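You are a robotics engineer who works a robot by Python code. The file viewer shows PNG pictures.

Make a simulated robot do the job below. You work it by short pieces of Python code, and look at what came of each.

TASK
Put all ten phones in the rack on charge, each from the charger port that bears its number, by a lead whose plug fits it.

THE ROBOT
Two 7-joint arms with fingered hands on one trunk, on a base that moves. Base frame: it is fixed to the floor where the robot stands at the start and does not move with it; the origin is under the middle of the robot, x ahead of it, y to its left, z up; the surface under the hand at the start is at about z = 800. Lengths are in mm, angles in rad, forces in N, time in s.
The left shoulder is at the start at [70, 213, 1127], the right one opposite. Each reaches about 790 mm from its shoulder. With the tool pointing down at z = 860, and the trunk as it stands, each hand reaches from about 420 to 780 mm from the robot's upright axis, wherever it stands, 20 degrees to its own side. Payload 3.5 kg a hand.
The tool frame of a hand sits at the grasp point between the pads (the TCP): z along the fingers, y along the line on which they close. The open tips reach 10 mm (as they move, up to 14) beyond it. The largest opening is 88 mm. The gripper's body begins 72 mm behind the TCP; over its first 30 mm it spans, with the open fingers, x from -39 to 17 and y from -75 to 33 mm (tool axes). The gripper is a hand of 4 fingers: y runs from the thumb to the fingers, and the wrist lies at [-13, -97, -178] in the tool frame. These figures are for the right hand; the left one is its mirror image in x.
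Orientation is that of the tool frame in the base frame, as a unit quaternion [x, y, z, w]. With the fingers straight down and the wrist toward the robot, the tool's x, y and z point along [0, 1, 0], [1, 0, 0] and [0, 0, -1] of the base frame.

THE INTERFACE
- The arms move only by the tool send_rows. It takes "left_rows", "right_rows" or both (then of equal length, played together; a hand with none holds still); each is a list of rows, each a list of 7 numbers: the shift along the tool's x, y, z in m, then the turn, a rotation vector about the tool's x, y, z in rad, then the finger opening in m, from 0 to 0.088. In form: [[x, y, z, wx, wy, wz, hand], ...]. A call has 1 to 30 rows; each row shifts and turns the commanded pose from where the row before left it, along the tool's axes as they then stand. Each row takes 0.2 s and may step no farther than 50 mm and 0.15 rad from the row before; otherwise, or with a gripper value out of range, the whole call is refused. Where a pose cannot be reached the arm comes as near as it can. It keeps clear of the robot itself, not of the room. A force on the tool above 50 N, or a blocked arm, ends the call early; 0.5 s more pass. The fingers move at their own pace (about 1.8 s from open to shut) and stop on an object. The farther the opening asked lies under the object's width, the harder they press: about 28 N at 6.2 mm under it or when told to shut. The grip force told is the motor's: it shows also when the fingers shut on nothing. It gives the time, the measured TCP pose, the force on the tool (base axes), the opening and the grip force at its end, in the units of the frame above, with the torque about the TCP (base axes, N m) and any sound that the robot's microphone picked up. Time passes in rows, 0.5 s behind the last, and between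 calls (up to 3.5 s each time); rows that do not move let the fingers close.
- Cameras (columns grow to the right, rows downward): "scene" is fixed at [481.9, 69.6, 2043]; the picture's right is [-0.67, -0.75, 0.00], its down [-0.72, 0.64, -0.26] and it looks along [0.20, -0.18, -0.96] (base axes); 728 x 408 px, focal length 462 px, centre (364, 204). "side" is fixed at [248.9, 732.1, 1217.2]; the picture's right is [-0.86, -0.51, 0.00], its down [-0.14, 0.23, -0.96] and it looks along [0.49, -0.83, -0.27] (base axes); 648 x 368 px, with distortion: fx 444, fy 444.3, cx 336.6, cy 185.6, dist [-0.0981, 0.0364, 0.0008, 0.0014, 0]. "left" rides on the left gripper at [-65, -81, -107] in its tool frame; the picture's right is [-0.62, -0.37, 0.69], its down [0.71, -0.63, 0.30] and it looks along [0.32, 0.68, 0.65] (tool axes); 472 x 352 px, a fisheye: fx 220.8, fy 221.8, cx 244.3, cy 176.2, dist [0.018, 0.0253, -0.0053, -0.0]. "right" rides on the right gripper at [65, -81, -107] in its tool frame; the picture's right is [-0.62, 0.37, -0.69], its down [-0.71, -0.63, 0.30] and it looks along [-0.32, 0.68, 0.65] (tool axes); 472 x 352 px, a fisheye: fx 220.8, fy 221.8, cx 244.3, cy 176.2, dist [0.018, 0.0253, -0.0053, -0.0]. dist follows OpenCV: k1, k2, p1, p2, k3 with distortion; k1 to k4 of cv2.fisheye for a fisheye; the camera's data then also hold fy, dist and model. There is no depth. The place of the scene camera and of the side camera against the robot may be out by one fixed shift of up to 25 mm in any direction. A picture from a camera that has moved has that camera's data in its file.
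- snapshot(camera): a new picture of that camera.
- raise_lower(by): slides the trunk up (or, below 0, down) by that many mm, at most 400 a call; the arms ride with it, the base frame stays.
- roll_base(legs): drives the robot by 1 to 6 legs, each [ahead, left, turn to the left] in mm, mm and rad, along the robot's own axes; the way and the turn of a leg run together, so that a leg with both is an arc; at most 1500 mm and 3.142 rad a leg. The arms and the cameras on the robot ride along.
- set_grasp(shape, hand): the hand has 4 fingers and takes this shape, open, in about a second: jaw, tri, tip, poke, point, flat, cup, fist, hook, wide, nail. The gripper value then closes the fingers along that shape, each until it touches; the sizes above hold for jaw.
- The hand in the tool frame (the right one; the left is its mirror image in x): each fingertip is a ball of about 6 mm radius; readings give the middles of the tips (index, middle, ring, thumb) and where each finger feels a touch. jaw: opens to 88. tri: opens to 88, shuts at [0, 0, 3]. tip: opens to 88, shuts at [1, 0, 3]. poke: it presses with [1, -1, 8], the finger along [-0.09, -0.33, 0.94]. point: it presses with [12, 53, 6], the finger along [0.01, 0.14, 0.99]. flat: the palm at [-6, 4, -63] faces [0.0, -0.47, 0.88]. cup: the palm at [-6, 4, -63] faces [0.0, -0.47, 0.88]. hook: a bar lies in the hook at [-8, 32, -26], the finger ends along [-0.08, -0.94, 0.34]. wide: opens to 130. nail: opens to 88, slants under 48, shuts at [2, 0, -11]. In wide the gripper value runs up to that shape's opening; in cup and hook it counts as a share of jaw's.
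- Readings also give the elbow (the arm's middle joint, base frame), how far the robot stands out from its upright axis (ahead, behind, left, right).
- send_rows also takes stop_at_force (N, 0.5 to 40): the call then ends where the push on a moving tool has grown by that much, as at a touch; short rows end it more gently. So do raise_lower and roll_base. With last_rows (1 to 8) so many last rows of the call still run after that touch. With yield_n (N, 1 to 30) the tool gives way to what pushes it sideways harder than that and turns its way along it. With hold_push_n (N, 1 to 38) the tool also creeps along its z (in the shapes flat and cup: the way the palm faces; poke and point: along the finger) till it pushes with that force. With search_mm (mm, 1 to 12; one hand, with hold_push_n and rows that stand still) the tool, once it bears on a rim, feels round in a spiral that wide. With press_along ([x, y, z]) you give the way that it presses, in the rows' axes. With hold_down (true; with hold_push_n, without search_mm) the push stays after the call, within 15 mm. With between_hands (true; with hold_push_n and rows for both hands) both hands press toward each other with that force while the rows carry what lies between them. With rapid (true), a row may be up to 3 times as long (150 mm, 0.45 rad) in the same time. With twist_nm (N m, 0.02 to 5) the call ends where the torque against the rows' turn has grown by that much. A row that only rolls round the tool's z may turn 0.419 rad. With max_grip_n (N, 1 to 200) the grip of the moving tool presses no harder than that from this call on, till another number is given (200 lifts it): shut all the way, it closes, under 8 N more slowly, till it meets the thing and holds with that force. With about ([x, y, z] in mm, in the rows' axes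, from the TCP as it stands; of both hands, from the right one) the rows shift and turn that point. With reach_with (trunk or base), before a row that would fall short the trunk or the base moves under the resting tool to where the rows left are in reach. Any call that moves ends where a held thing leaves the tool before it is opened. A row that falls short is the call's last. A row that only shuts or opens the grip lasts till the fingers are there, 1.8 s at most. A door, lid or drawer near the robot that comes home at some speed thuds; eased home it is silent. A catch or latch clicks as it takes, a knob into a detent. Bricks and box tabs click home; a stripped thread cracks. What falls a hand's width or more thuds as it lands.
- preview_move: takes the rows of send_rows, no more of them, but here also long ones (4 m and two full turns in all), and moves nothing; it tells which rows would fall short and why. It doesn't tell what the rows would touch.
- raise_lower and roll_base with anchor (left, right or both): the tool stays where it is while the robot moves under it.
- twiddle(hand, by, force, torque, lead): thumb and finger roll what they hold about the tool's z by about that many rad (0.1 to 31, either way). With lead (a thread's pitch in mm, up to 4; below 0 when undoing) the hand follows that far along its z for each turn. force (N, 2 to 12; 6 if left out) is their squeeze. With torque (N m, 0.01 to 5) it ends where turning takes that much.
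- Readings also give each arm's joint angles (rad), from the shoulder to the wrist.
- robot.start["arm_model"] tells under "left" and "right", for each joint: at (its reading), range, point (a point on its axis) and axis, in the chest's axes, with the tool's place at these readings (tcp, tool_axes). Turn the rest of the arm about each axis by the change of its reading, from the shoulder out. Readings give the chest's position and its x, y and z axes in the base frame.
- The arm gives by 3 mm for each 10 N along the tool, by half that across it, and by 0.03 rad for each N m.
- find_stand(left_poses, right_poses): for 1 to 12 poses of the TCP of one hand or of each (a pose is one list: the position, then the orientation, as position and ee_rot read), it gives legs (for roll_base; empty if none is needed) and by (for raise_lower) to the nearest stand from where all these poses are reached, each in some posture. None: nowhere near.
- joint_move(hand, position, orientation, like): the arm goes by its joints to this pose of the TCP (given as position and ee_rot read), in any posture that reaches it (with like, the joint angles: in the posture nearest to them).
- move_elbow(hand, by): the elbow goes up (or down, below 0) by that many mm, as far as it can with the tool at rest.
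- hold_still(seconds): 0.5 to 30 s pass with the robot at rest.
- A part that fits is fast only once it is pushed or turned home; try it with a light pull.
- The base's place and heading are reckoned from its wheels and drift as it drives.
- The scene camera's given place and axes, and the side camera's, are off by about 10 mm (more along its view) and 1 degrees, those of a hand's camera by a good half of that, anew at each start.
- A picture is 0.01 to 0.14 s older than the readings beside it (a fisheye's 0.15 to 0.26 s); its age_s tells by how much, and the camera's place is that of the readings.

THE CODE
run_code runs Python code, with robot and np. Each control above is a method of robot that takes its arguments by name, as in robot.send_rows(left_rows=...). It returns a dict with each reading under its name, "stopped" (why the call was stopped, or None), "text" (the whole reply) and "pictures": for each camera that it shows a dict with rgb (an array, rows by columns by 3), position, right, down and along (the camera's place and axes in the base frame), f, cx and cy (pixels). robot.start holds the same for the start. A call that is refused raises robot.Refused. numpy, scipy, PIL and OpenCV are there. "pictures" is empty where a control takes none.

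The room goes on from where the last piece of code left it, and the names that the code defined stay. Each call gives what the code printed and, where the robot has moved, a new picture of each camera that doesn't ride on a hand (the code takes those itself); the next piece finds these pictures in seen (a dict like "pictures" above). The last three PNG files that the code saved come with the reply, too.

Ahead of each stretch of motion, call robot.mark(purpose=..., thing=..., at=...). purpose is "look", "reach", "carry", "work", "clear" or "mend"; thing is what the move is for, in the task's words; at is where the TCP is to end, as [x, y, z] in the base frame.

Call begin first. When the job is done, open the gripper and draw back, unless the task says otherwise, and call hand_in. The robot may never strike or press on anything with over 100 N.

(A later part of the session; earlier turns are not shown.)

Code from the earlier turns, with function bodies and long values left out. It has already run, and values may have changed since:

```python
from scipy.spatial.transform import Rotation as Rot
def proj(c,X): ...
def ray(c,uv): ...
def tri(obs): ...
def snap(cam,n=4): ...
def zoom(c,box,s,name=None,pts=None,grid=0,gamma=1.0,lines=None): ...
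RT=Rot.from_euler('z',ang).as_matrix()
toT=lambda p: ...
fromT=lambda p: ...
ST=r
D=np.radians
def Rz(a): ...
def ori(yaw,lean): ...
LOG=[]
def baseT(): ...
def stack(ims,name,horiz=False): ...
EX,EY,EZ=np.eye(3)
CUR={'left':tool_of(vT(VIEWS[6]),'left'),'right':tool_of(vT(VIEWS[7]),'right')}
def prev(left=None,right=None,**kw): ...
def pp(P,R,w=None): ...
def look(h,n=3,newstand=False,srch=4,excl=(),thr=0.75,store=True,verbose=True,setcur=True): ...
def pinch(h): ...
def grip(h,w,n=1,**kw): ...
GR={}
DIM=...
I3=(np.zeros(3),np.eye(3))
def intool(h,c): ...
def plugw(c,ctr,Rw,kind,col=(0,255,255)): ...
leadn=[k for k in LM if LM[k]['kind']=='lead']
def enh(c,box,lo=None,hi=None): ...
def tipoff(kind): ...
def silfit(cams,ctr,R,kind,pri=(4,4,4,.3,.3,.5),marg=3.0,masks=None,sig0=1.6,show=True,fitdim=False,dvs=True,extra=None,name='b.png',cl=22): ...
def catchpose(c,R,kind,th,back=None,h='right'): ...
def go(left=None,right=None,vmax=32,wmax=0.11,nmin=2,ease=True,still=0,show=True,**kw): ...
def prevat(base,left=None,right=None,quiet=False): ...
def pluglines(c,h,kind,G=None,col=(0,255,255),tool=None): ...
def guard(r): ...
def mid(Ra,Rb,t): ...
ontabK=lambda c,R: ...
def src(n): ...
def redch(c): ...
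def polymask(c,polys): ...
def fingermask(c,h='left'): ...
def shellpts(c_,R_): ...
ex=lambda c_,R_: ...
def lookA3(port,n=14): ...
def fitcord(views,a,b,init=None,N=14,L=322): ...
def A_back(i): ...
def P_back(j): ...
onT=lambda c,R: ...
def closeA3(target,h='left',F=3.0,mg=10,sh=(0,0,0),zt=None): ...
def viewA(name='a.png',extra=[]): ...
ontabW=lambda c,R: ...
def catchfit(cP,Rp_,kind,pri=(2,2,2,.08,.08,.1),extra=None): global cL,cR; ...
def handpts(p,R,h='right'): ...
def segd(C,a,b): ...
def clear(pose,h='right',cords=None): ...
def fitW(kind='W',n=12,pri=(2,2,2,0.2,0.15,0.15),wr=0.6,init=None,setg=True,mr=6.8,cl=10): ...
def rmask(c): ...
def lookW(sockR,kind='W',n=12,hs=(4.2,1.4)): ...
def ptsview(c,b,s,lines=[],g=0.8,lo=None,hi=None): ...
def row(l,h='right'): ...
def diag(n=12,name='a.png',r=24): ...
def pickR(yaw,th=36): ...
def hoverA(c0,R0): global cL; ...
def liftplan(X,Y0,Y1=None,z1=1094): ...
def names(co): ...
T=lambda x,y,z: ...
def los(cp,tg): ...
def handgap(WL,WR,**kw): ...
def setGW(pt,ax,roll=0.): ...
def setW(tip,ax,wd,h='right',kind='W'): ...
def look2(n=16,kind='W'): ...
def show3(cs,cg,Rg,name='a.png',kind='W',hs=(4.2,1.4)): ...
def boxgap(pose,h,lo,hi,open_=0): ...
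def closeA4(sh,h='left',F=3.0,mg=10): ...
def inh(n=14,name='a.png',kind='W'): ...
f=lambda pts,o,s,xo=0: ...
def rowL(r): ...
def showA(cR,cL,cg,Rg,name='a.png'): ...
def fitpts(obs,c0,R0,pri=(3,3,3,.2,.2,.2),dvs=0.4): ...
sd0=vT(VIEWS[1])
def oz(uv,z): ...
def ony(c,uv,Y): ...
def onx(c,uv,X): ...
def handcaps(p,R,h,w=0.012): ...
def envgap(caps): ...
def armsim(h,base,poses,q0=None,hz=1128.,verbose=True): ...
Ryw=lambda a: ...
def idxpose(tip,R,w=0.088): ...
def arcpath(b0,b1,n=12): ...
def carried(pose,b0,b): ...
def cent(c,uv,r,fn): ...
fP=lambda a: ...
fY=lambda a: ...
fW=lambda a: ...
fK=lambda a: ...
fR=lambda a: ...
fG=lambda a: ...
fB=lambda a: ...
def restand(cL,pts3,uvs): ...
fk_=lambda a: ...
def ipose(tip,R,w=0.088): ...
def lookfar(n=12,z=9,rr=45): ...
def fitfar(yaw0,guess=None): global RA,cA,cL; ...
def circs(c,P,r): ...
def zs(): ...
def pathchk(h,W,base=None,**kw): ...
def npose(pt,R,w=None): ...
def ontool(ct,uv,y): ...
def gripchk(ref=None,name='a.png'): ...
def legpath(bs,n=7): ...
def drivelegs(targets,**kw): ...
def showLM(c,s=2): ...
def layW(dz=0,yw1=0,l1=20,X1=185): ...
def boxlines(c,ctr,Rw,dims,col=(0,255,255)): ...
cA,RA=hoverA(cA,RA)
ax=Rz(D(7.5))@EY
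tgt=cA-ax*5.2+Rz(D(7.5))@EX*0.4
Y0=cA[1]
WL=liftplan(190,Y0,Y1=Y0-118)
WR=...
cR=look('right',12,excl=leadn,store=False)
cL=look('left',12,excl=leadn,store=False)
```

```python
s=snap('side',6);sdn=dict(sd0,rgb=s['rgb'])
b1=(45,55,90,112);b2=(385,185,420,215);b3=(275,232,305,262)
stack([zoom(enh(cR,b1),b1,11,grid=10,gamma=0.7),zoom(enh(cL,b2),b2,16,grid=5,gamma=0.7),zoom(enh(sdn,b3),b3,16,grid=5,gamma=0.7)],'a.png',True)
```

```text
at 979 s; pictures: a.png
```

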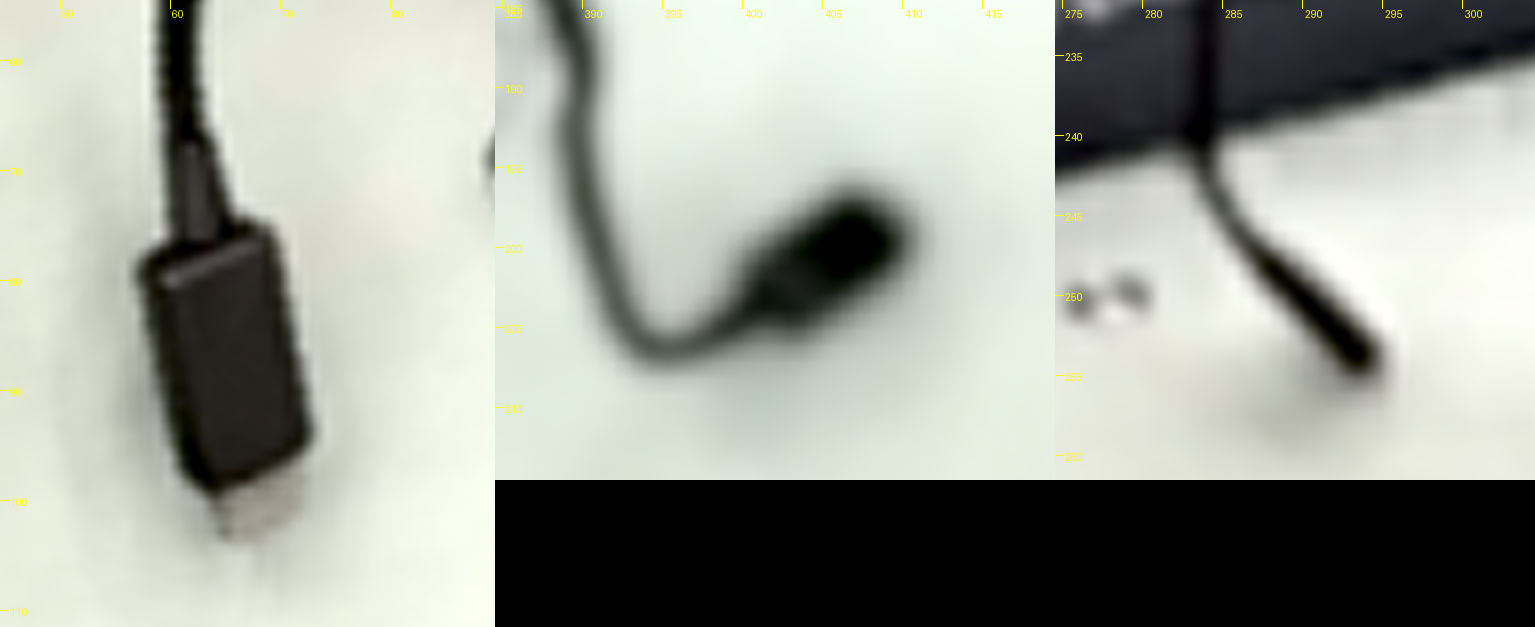

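```python
pb,e=tri([(cR,(63,77)),(cL,(401.5,203))]);pf,e2=tri([(cR,(67.3,95.5)),(cL,(407.5,199.3))]);print(pb,e,pf,e2,proj(sdn,pb),proj(sdn,pf))
ax=(pf-pb)/np.linalg.norm(pf-pb);y=EX-ax*(ax@EX);y/=np.linalg.norm(y);Rp=np.array([np.cross(y,ax),y,ax]).T;print(ax)
cP,Rp=silfit([(cR,1.0),(cL,1.0)],(pb+pf)/2,Rp,'K',extra=ontabK,cl=10,dvs=0.3,fitdim=True)
print('pitch',np.degrees(np.arcsin(-Rp[2,2])),Rp[:,0])
```

```text
[ 185.73 -244.02  819.94] [array([ 0.1, -0. ]), array([0., 0.])] [ 185.83 -254.51  805.63] [array([-0.4,  0. ]), array([-0.1, -0.2])] [[288.72 248.52]] [[293.22 253.45]]
[ 0.01 -0.59 -0.81]
ctr [ 185.07 -249.99  813.66] axis [-0.   -0.58 -0.81] width dir [ 1.   -0.02  0.01] 
 q [-1.1  -0.71 -0.28] [0.43 0.47 1.27] sd [0.62 0.35 0.38] [0.82 1.72 2.42] dim [ 6.74  9.78 19.17] px [-0.16 -0.07  0.03 -0.31] cost 60.4
pitch 54.2482436390169 [ 0.02  0.81 -0.58]
at 979 s; pictures: b.png
```

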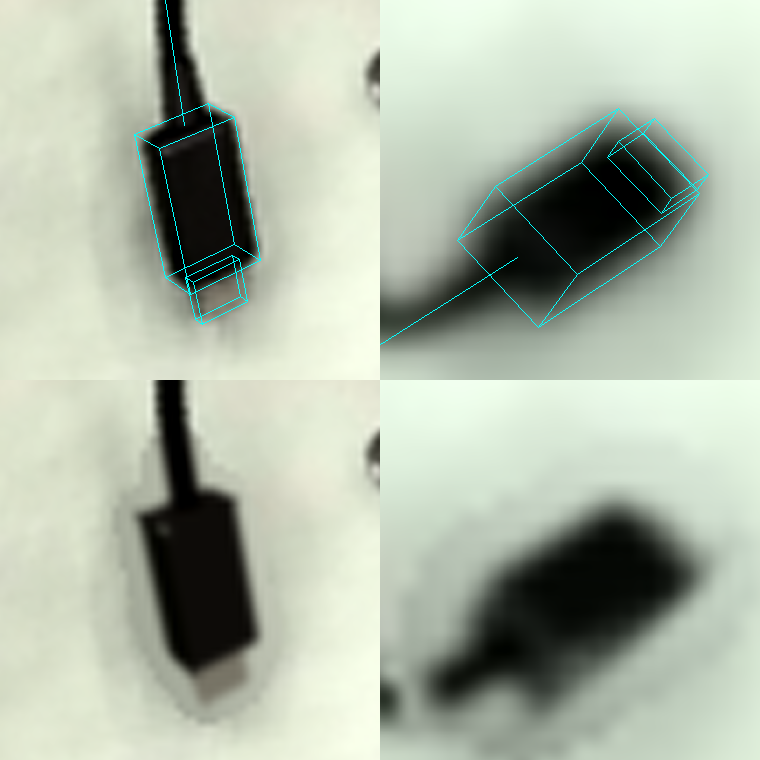

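```python
for pit in(54,46):
  for dY in(0,50,80):
    Rp2=Rot.from_rotvec(EX*D(-(54-pit))).as_matrix()@Rp;t_,Rt=catchpose(cP,Rp2,'K',D(68),4.6)
    Wc=[pp(t_-Rt[:,0]*30+[0,0,18],Rt),pp(t_,Rt)]
    o,q=armsim('right',baseT()+[0,dY,0],[CUR['right']]+[w[:2] for w in Wc],verbose=False)
    print(pit,dY,Rp2[:,2].round(2),Rt[:,2].round(2),o[:,0].max().round(1),o[:,1].round(2),q.round(2),prevat(baseT()[:2]+[0,dY],right=Wc,quiet=True))
print(ST['left_joint angles']);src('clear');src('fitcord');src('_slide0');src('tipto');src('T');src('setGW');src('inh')
```

```text
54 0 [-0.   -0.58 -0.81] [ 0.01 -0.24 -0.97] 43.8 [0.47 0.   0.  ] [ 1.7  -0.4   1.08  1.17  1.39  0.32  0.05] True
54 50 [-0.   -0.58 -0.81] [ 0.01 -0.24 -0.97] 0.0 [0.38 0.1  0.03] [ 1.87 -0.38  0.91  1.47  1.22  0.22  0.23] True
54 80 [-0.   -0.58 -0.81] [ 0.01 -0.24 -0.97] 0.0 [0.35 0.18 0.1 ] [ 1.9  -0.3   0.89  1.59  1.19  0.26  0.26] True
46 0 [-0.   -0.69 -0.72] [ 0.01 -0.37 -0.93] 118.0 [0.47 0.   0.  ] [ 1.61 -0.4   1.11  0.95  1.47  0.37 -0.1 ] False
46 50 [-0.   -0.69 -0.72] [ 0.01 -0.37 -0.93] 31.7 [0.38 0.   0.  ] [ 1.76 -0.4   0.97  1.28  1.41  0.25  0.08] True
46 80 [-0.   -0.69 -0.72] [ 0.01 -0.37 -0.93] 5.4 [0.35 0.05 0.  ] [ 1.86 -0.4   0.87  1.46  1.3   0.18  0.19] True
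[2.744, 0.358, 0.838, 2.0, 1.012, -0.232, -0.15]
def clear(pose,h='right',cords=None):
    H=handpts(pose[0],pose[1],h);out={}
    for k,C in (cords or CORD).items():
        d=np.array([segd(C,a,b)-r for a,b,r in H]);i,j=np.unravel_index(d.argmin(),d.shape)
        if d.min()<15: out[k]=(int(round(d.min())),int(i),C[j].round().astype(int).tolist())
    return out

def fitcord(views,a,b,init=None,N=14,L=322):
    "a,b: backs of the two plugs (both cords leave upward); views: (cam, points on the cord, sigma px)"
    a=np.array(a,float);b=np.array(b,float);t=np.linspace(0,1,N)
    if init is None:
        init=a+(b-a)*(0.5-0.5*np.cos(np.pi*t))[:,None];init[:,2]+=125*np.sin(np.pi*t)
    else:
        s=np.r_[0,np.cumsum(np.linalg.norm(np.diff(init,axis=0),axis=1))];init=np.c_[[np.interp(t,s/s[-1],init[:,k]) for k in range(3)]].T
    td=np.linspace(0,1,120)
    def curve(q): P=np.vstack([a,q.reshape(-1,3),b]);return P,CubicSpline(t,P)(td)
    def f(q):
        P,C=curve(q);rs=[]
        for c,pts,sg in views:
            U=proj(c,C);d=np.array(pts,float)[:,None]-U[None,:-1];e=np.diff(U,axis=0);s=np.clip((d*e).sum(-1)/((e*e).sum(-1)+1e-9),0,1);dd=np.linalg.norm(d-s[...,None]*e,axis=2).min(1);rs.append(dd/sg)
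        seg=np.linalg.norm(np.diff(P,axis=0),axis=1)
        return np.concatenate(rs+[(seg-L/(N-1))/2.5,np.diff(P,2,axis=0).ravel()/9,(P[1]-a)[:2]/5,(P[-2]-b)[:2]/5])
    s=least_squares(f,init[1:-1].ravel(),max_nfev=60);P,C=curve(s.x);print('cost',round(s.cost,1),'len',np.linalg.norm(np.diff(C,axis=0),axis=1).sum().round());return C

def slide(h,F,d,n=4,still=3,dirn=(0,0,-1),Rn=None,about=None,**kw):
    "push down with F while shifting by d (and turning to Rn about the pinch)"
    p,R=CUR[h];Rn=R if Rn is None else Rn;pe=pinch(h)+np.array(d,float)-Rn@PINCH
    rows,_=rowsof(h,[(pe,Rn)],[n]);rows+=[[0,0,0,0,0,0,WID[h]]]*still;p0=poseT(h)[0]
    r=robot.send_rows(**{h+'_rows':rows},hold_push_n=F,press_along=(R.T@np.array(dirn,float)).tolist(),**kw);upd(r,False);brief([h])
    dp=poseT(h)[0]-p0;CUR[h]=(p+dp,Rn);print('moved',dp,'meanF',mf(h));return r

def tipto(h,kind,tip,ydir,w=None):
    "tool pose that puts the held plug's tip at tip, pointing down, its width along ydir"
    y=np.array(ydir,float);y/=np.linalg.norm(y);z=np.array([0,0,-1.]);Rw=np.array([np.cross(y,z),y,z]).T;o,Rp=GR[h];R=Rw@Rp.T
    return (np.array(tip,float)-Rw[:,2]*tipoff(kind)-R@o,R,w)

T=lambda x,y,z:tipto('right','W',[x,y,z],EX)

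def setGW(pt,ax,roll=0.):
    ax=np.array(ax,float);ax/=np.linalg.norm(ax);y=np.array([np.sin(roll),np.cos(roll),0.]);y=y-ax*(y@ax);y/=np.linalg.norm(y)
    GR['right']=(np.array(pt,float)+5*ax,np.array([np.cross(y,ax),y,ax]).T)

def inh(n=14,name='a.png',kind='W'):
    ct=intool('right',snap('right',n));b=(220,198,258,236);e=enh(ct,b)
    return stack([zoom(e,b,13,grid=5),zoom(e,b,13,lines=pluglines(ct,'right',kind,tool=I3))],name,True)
at 979 s; pictures: scene, side
```

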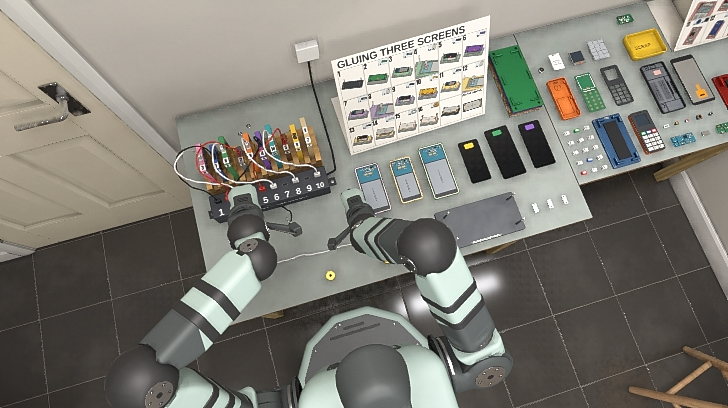

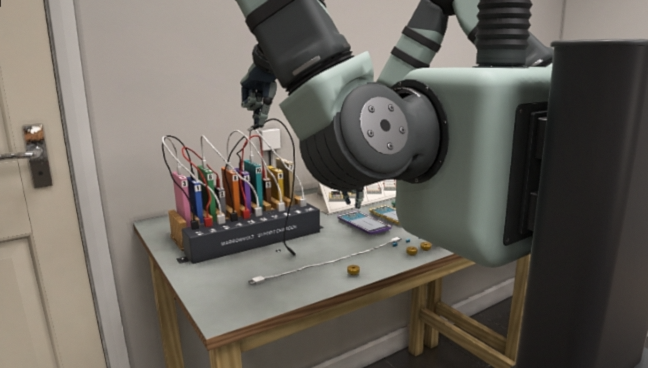

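```python
WL=[pp(pinch('left')+[0,66,3],CUR['left'][1])];WR=[pp([185,-322,856],ori(D(0),D(-8)),0.021)]
print(handgap(WL,WR));prev(left=WL,right=WR)
robot.mark(purpose='reach',thing='small plug of the black lead for phone 9',at=fromT(WR[-1][0]).tolist())
guard(go(left=WL,right=WR,vmax=24))
cP,Rp=catchfit(cP,Rp,'K',pri=(4,4,4,.2,.2,.2),extra=ontabK);print('pitch',np.degrees(np.arcsin(-Rp[2,2])))
stack([zoom(cR,(0,0,472,352),2,grid=50),zoom(cL,(0,0,472,352),2,grid=50)],'c.png',True)
```

```text
[142, 141, 140, 139, 140, 140]
5 ['every row is in reach']
t 980.5 stopped: None []
  left T [ 189.6 -125.8 1098.9] F [ 0.2  0.5 -0.2] w 8.0 g 7.0 q [ 2.81  0.53  0.73  2.04  1.01 -0.2  -0.32]  [[-0.5, 8.0, 4.3], -, -, [0.9, -8.3, 3.3]]
  right T [ 186.  -319.2  860. ] F [0.6 1.1 0.2] w 21.5 g 0.1 q [ 2.17 -0.31  0.79  1.78  0.93  0.14  0.41] 
ctr [ 184.61 -242.96  811.32] axis [ 0.1  -0.7  -0.71] width dir [1.   0.09 0.05] 
 q [ 7.06 -0.62 -2.21] [-5.59 -9.06 -3.15] sd [0.35 0.32 0.45] [0.56 0.72 1.43] dim [ 6.99 10.29 19.3 ] px [-0.04  0.   -0.05 -0.23] cost 100.0
pinch point in tool [87.26 -1.62 31.06] axis [-0.59  0.1   0.8 ] wdir [ 0.08  1.   -0.06] first fit [79.31 -0.67 29.31] tips [0.3, 16.3, 4.0] [0.1, -17.3, 3.4]
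pitch 44.923868236796956
at 981 s; pictures: scene, side, b.png, a.png, c.png
```

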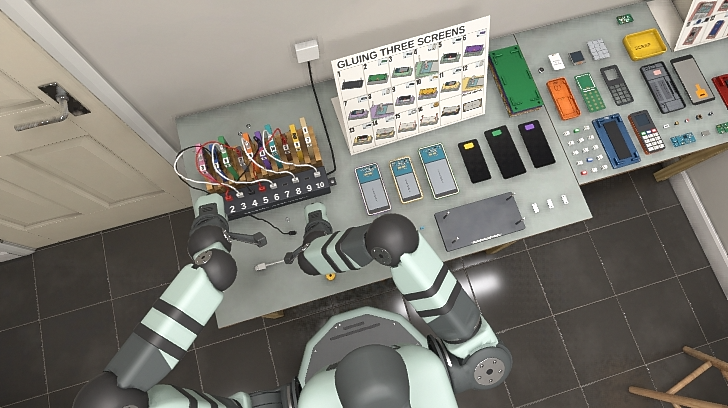

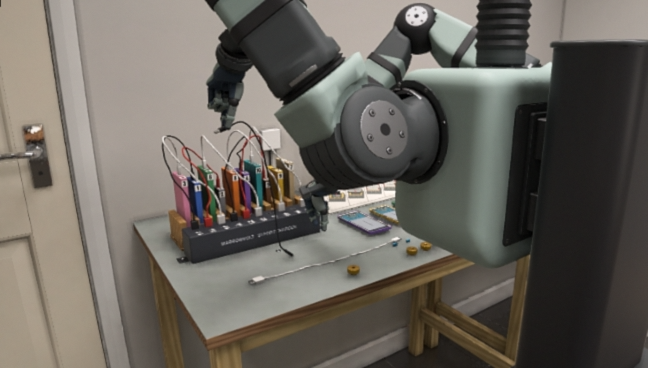

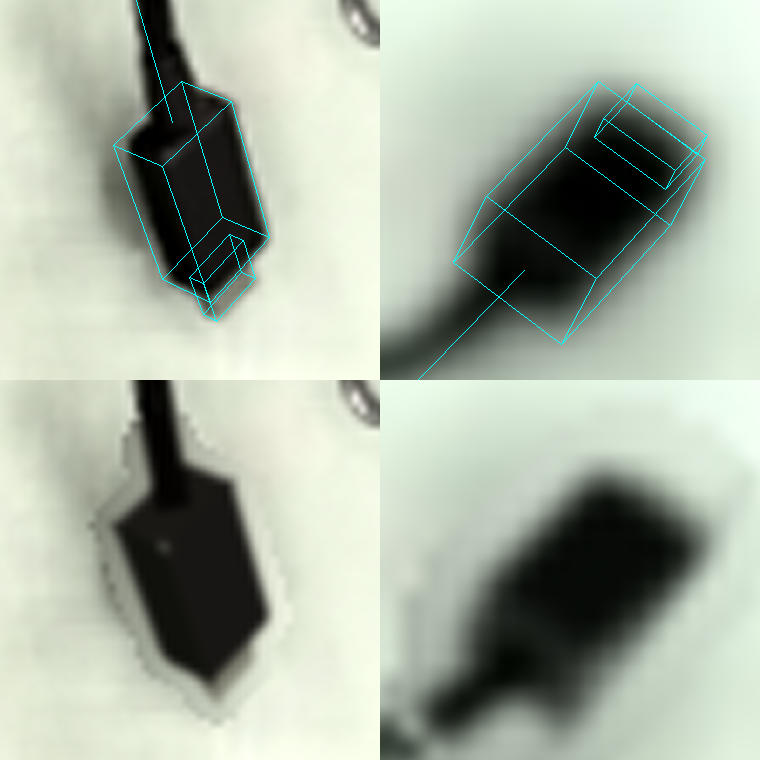

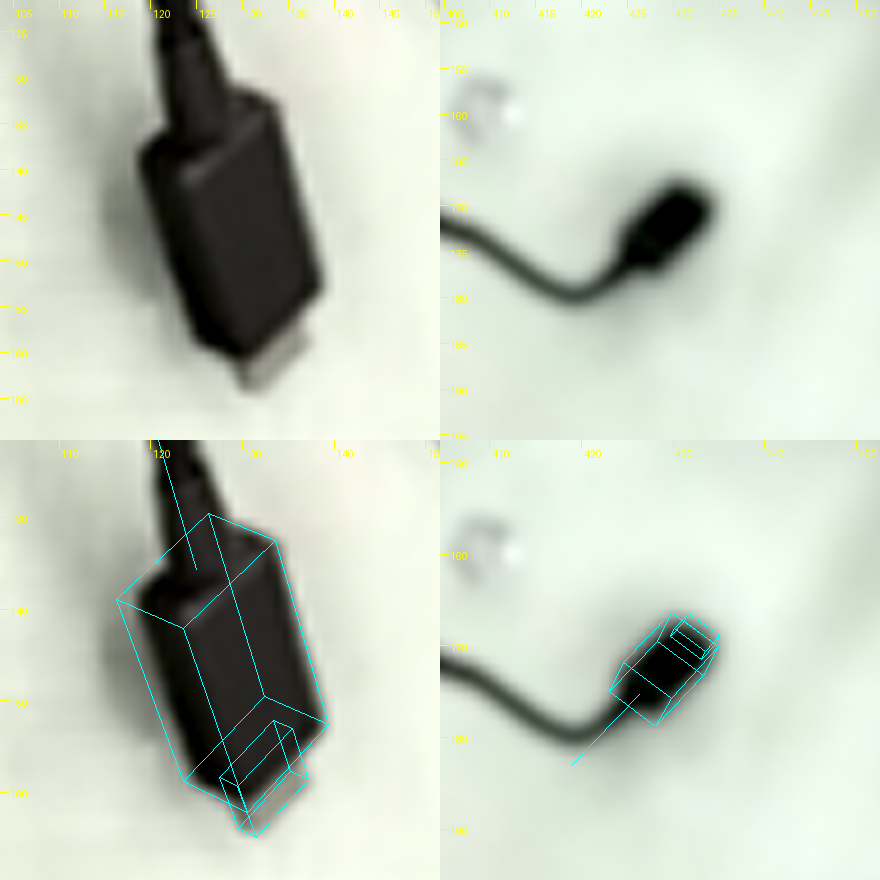

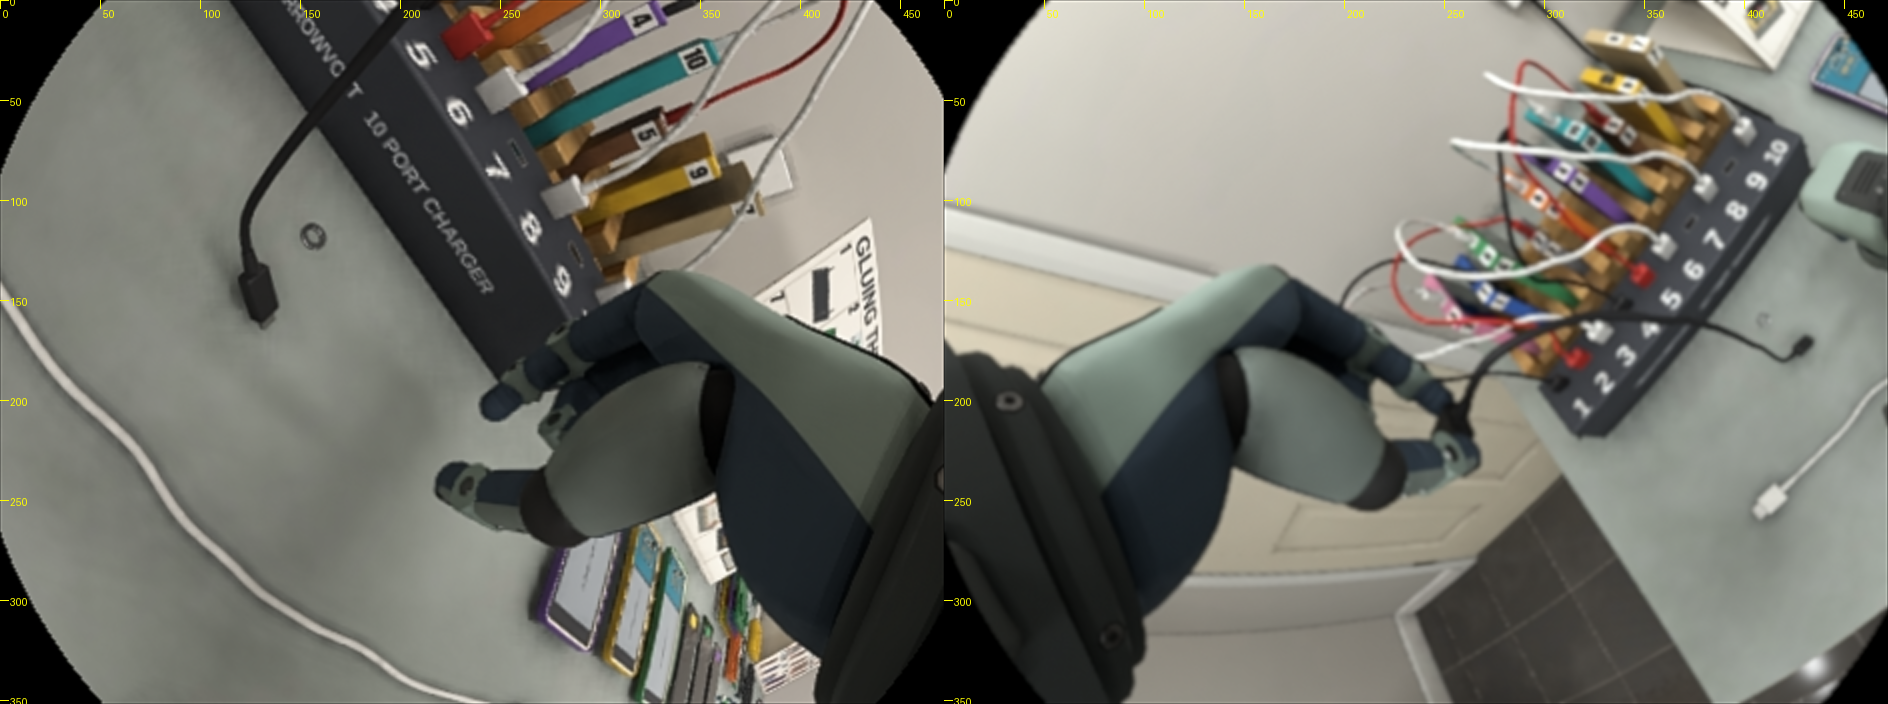

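```python
def onX(c,uv,X):
    d=ray(c,uv);t=(X-c['position'][0])/d[:,0];return c['position']+d*t[:,None]
uvR=np.array([(124.5,134),(123,124),(122.5,116),(124,107),(129,96),(141,82),(156,65),(175,42),(195,18),(210,3)],float)
C9=onX(cR,uvR,184.5);print(C9.round(1));print(proj(cL,C9).round(1))
s=snap('side',6);sdn=dict(sd0,rgb=s['rgb'])
b3=(200,100,320,270);zoom(enh(sdn,b3),b3,6,grid=10,pts=proj(sdn,C9),name='a.png')
DIM['K']=((5.8,10.2,19.2),(2,6.9,6))
cP,Rp=silfit([(cR,1.0),(cL,0.7)],cP,Rp,'K',extra=ontabK,cl=8,dvs=0.3,fitdim=True,pri=(2,2,2,.1,.1,.1))
print('pitch',np.degrees(np.arcsin(-Rp[2,2])))
```

```text
[[ 184.5 -235.1  817.6]
 [ 184.5 -229.7  823.8]
 [ 184.5 -225.9  829. ]
 [ 184.5 -222.9  836.2]
 [ 184.5 -220.9  846.7]
 [ 184.5 -220.9  861.9]
 [ 184.5 -220.7  877.4]
 [ 184.5 -219.5  893.9]
 [ 184.5 -217.9  908.1]
 [ 184.5 -217.4  916.8]]
[[425.6 175.6]
 [423.  177.5]
 [421.  178.7]
 [419.2 179.4]
 [417.4 179.1]
 [416.  177.1]
 [414.3 175. ]
 [411.9 173.2]
 [409.2 171.8]
 [407.8 170.6]]
ctr [ 184.33 -243.12  812.12] axis [ 0.08 -0.71 -0.7 ] width dir [1.   0.05 0.06] 
 q [-0.67 -0.25 -0.48] [ 0.92 -0.61  1.58] sd [0.45 0.35 0.49] [0.83 1.07 1.5 ] dim [ 6.12 10.04 19.09] px [-0.07 -0.03  0.05 -0.17] cost 70.6
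pitch 44.38144496618878
at 981 s; pictures: a.png, b.png
```

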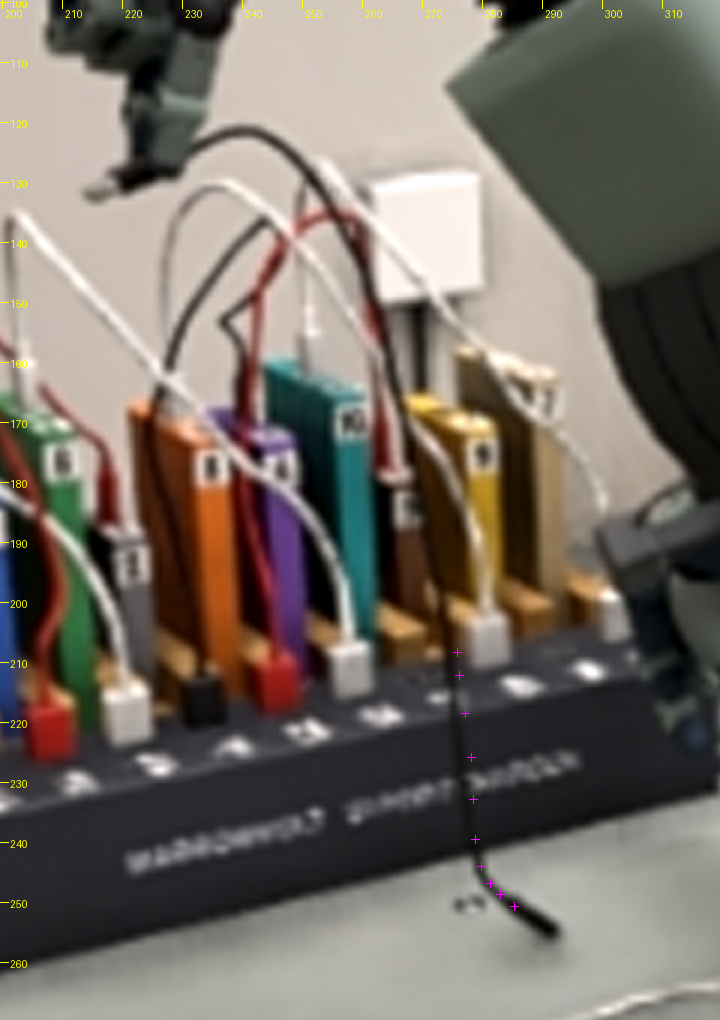

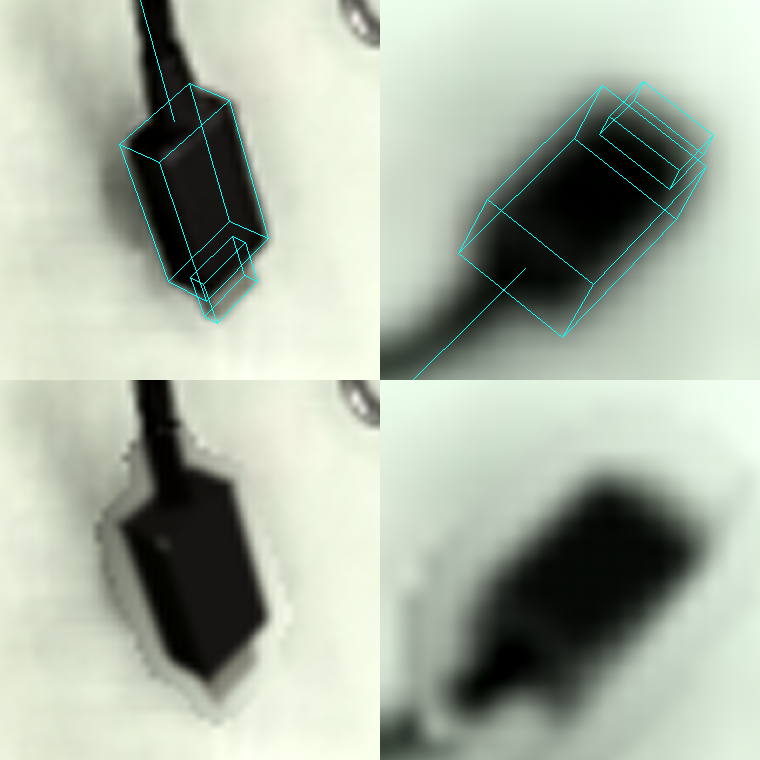

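```python
WL=[pp(pinch('left')+[0,-24,11],CUR['left'][1])]
robot.mark(purpose='carry',thing='black lead for phone 9',at=fromT(WL[-1][0]).tolist())
guard(go(left=WL,nmin=5))
cR=look('right',12,excl=leadn,store=False,verbose=False);cL=look('left',12,excl=leadn,store=False,verbose=False)
s=snap('side',6);sdn=dict(sd0,rgb=s['rgb'])
b1=(95,95,165,175);b2=(400,155,440,200);b3=(270,225,305,265)
stack([zoom(enh(cR,b1),b1,8,grid=10,gamma=0.7),zoom(enh(cL,b2),b2,14,grid=5,gamma=0.7),zoom(enh(sdn,b3),b3,16,grid=5,gamma=0.7)],'a.png',True)
```

```text
t 982.1 stopped: None []
  left T [ 191.4 -148.4 1110.1] F [ 0.5  0.1 -0.2] w 8.0 g 7.1 q [ 2.8   0.46  0.77  2.    1.02 -0.25 -0.27]  [[-0.7, 7.8, 3.6], -, -, [1.7, -8.0, 2.7]]
at 982 s; pictures: scene, side, a.png
```

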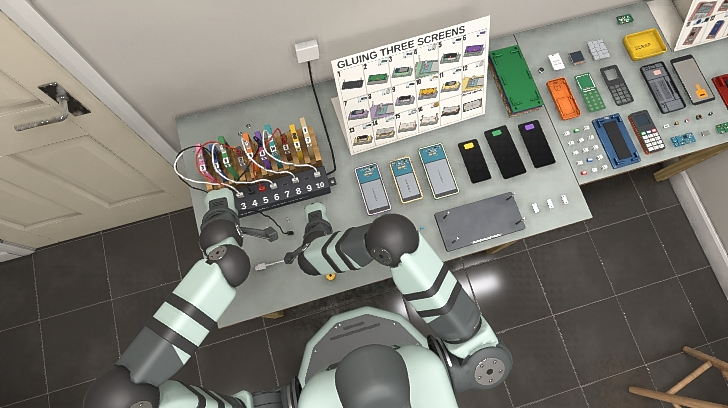

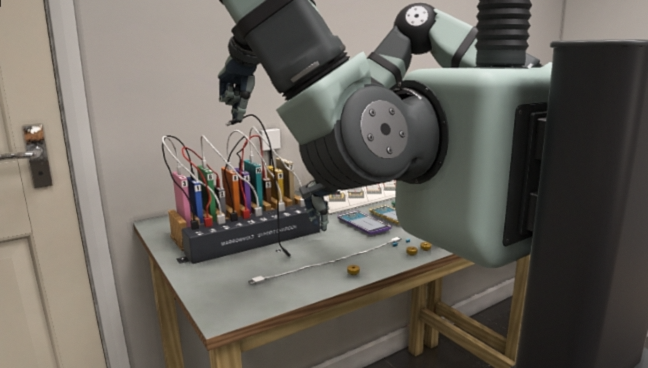

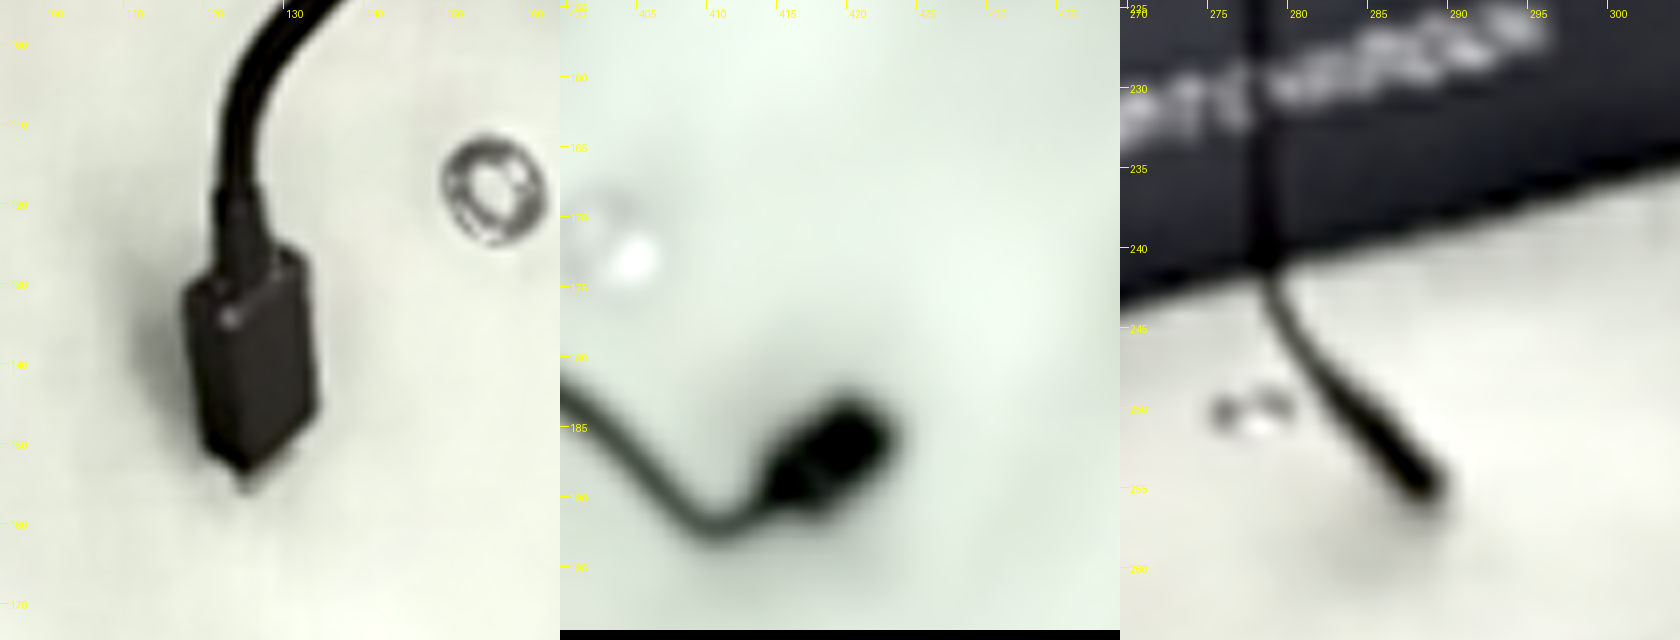

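```python
pb,e=tri([(cR,(125,130)),(cL,(416,189.3))]);pf,e2=tri([(cR,(127,148)),(cL,(421,185.5))]);print(pb,e,pf,e2,proj(sdn,pb),proj(sdn,pf))
ax=(pf-pb)/np.linalg.norm(pf-pb);y=EX-ax*(ax@EX);y/=np.linalg.norm(y);Rp=np.array([np.cross(y,ax),y,ax]).T;print(ax)
cP,Rp=silfit([(cR,1.0),(cL,0.7)],(pb+pf)/2,Rp,'K',cl=8,dvs=0.3,pri=(2,2,2,.15,.15,.1))
print('pitch',np.degrees(np.arcsin(-Rp[2,2])),'tip',cP+Rp[:,2]*tipoff('K'))
print(onX(cR,np.array([(124.5,118),(124,110),(126,103),(130,98),(135,94)],float),cP[0]))
for i,l in enumerate(LOG[:-1]):
    if 'right_position' in l and l['right_position'][2]<835 and l['right_grip_force']>2 and LOG[i-1]['right_grip_force']<1:
        Rq=RT.T@Rot.from_quat(l['right_ee_rot']).as_matrix();print(i,l['t'],toT(l['right_position']).round(),'z',Rq[:,2].round(2),'left',toT(l['left_position']).round())
```

```text
[ 185.03 -232.57  820.61] [array([-0.6, -0.5]), array([ 0.1, -0.3])] [ 185.42 -242.81  807.12] [array([-0.3, -0.3]), array([ 0.1, -0.1])] [[284.11 249.58]] [[288.51 254.17]]
[ 0.02 -0.6  -0.8 ]
ctr [ 184.85 -237.97  814.47] axis [ 0.06 -0.58 -0.81] width dir [1.   0.05 0.04] 
 q [-0.59 -0.37 -0.32] [-1.99  1.79 -1.02] sd [0.56 0.46 0.66] [0.67 0.64 1.26] dim [ 5.8 10.2 19.2] px [-0.08 -0.03  0.03 -0.2 ] cost 69.3
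pitch 54.46828866558622 tip [ 185.74 -246.99  801.78]
[[ 184.85 -227.47  829.37]
 [ 184.85 -223.83  834.23]
 [ 184.85 -221.95  840.24]
 [ 184.85 -221.85  846.26]
 [ 184.85 -222.54  852.07]]
9 21.1 [ 125. -404.  810.] z [ 0.01 -0.67 -0.74] left [116. -75. 844.]
14 32.0 [  53. -426.  809.] z [-0.04 -0.67 -0.74] left [ 53. -90. 839.]
21 40.0 [  48. -424.  809.] z [-0.11 -0.66 -0.74] left [ 53. -90. 839.]
72 168.1 [  -3. -115.  823.] z [ 0.03  0.72 -0.7 ] left [   7.  -74. 1105.]
109 253.7 [  64. -262.  827.] z [-0.   -0.09 -1.  ] left [  58. -115. 1101.]
117 267.1 [  82. -261.  824.] z [-0.   -0.09 -1.  ] left [  58. -115. 1100.]
152 361.5 [ 125. -267.  826.] z [ 0.32  0.25 -0.91] left [ 114. -236. 1110.]
157 373.6 [ 125. -276.  826.] z [ 0.05  0.47 -0.88] left [ 114. -236. 1110.]
168 397.9 [ 117. -305.  833.] z [ 0.05  0.27 -0.96] left [ 112. -236. 1108.]
223 489.2 [  77. -337.  824.] z [ 0.02 -0.04 -1.  ] left [  82. -197. 1098.]
263 585.3 [ 128. -271.  833.] z [ 0.1   0.55 -0.83] left [ 134. -192. 1108.]
304 655.9 [ 151. -256.  828.] z [-0.01  0.37 -0.93] left [ 153. -139. 1098.]
339 725.6 [ 177. -279.  827.] z [ 0.05  0.1  -0.99] left [ 178. -143. 1098.]
380 806.4 [ 191. -279.  825.] z [ 0.05  0.09 -0.99] left [ 181. -143. 1097.]
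at 982 s; pictures: b.png
```

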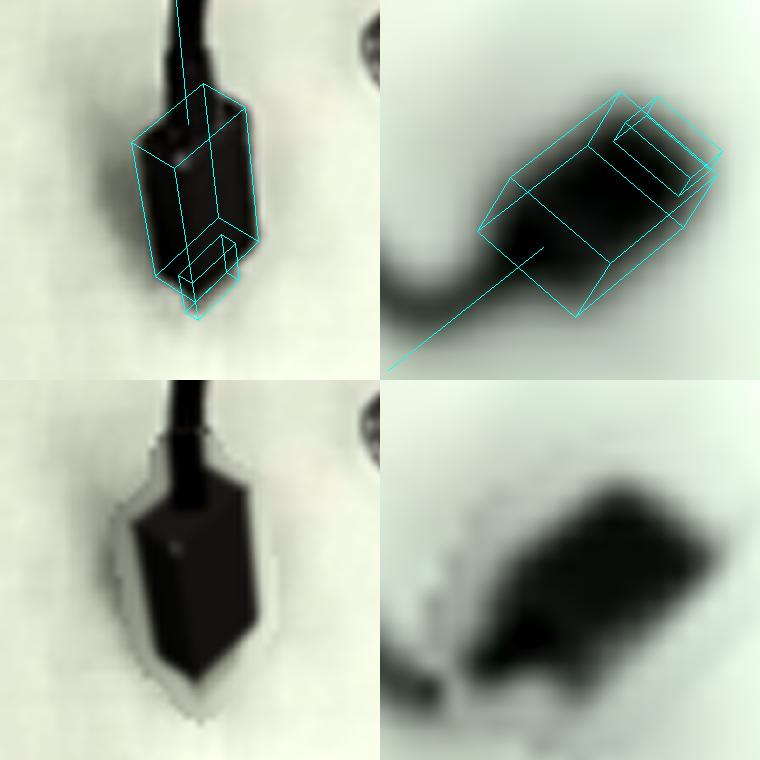

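```python
t_,Rt=catchpose(cP,Rp,'K',D(49),4.8);print(t_,Rt.round(2))
PP=np.array([0.5,-0.7,2.3])
def at(pt,R,w=None): return (np.asarray(pt,float)-R@PP,R,w)
Wc=[at(t_-Rt[:,0]*32+[0,0,10],mid(CUR['right'][1],Rt,0.8),0.021),at(t_-Rt[:,0]*12,Rt,0.021),at(t_,Rt,0.021)]
prev(right=Wc);print(handgap([CUR['left']+(0.,)]*3,Wc))
robot.mark(purpose='reach',thing='small plug of the black lead for phone 9',at=fromT(Wc[-1][0]).tolist())
go(right=Wc,vmax=16,stop_at_force=None) if False else go(right=Wc,vmax=16)
cP2,Rp2=catchfit(cP,Rp,'K')
```

```text
[ 184.57 -235.19  818.38] [[-0.05  1.    0.03]
 [ 0.99  0.05  0.1 ]
 [ 0.1   0.04 -0.99]]
5 ['every row is in reach']
[139, 143, 153, 163, 163, 155]
t 984.4 stopped: None []
  right T [ 184.4 -234.4  822.1] F [-0.4  0.   0.4] w 21.5 g 0.1 q [ 1.89 -0.27  0.95  1.61  0.95  0.4   0.31] 
ctr [ 182.04 -236.24  816.12] axis [-0.09 -0.57 -0.82] width dir [ 1.   -0.05 -0.08] 
 q [ 0.5  -2.65 -2.5 ] [8.75 0.56 0.91] sd [0.26 0.47 0.82] [1.54 0.79 1.14] dim [ 5.8 10.2 19.2] px [-0.01  0.01 -0.02 -0.07] cost 90.2
pinch point in tool [ 1.99 -2.33  0.26] axis [-0.64 -0.15  0.76] wdir [-0.11  0.99  0.1 ] first fit [ 0.05 -0.44  1.81] tips [0.3, 16.3, 4.0] [0.1, -17.3, 3.4]
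at 985 s; pictures: scene, side, b.png, a.png
```

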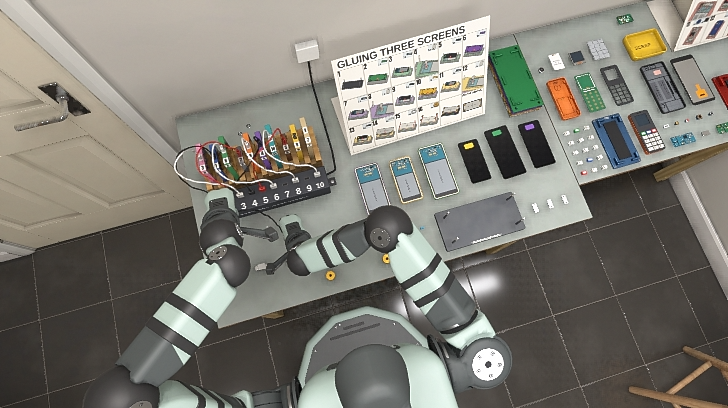

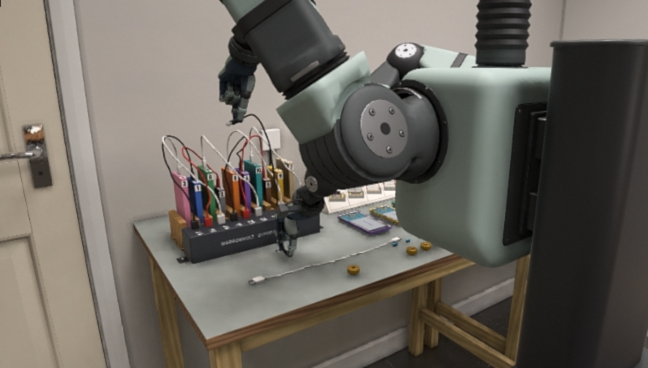

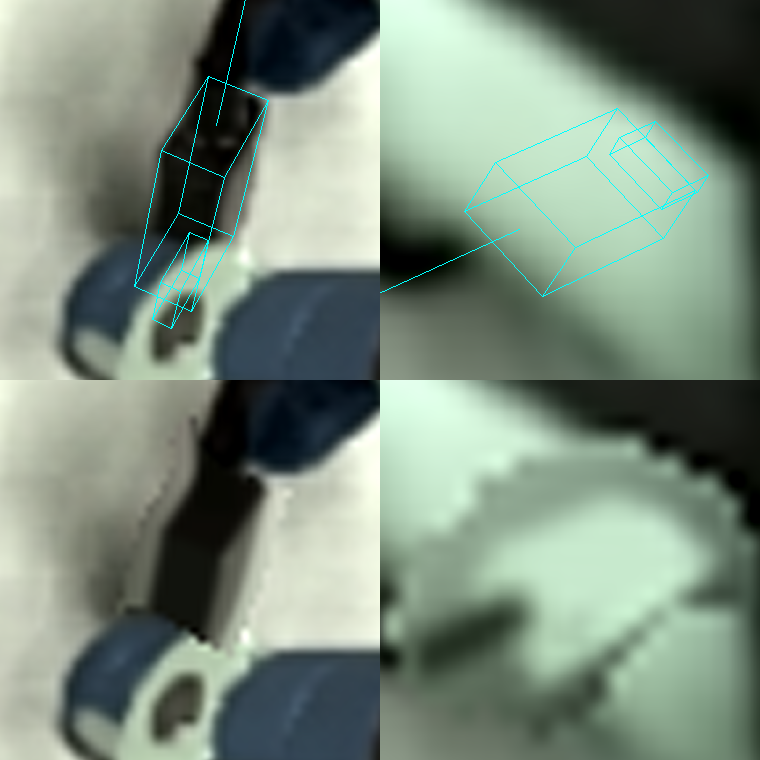

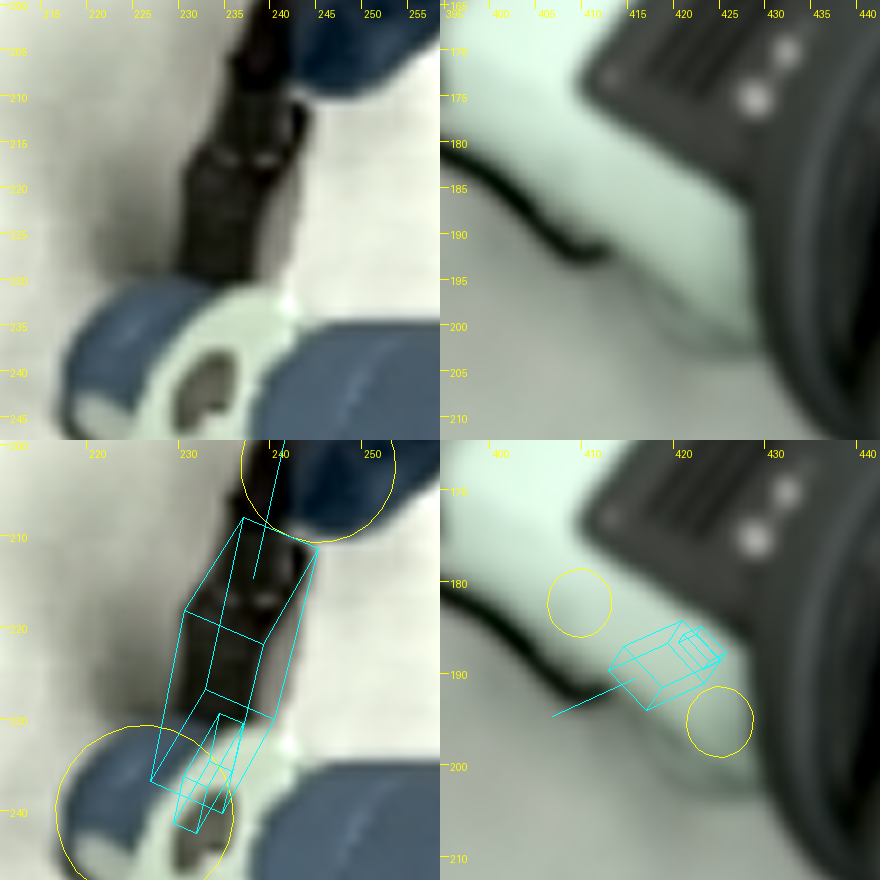

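```python
grip('right',0.0,n=2,max_grip_n=6)
print(row(LOG[-1],'right'))
setGW((0.7,-0.8,2.5),(-0.65,-0.02,0.76));inh(kind='K')
```

```text
t 986.3 stopped: None []
  right T [ 184.2 -234.5  822.1] F [-0.1 -0.   0. ] w 8.0 g 5.8 q [ 1.89 -0.27  0.95  1.61  0.95  0.4   0.31]  [[0.2, 5.5, 2.7], -, -, [-0.2, -5.5, 2.5]]
  986.3 z  822.1 xy[793.9  16.2] F[-0.1 -0.   0. ] g  5.8 w  8.0 I[1.4, 9.1, 3.0] T[-0.5, -10.0, 2.1] tc[0.2, 5.5, 2.7][-0.2, -5.5, 2.5]
at 986 s; pictures: scene, side, a.png
```

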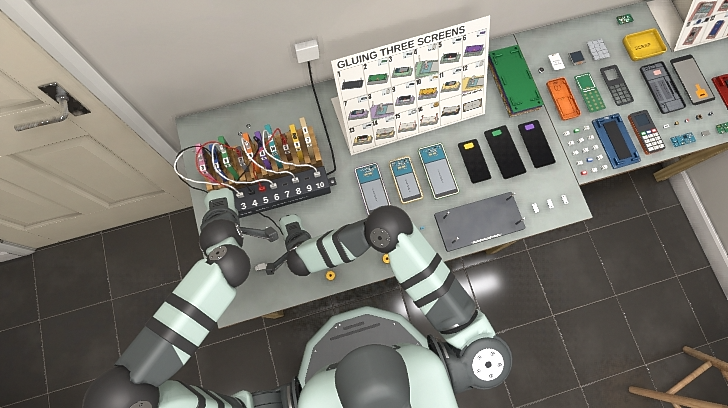

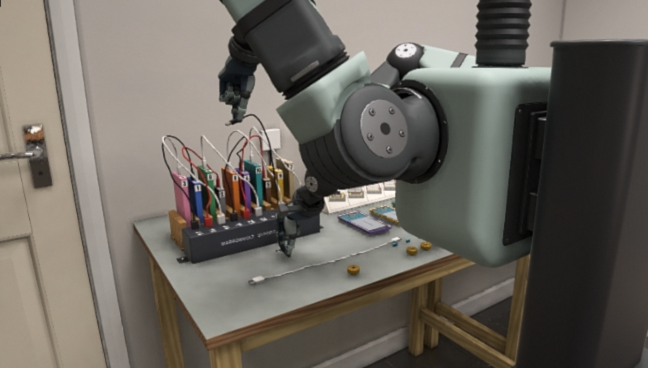

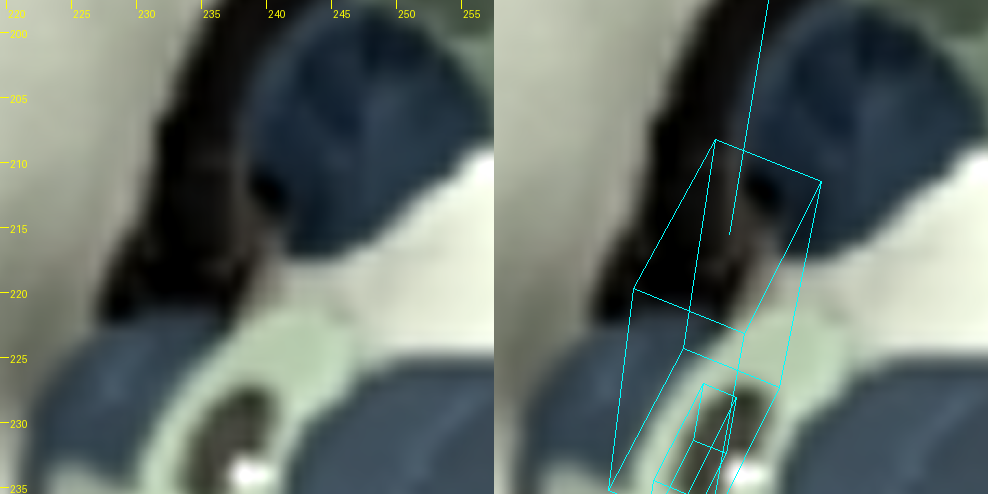

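```python
ct=intool('right',snap('right',24));b=(218,190,256,236)
ims=[zoom(enh(ct,b,lo=5,hi=75),b,14,grid=5)]
for pt,ax,ro in[((2.0,-0.2,3.5),(-0.65,-0.02,0.76),0),((1.0,-0.2,4.6),(-0.62,-0.02,0.78),0.0)]:
    setGW(pt,ax,ro);ims.append(zoom(enh(ct,b,lo=5,hi=75),b,14,lines=pluglines(ct,'right','K',tool=I3),pts=proj(ct,np.array([[0.2,5.5,2.7],[-0.2,-5.5,2.5]]))))
stack(ims,'a.png',True)
s=snap('side',10);sdn=dict(sd0,rgb=s['rgb']);b3=(270,222,305,265)
p,R=CUR['right'];o,Rg=GR['right']
stack([zoom(enh(sdn,b3),b3,16,grid=5,gamma=0.7),zoom(enh(sdn,b3),b3,16,gamma=0.7,lines=plugw(sdn,p+R@o,R@Rg,'K'))],'b.png',True)
```

```text
at 986 s; pictures: a.png, b.png
```

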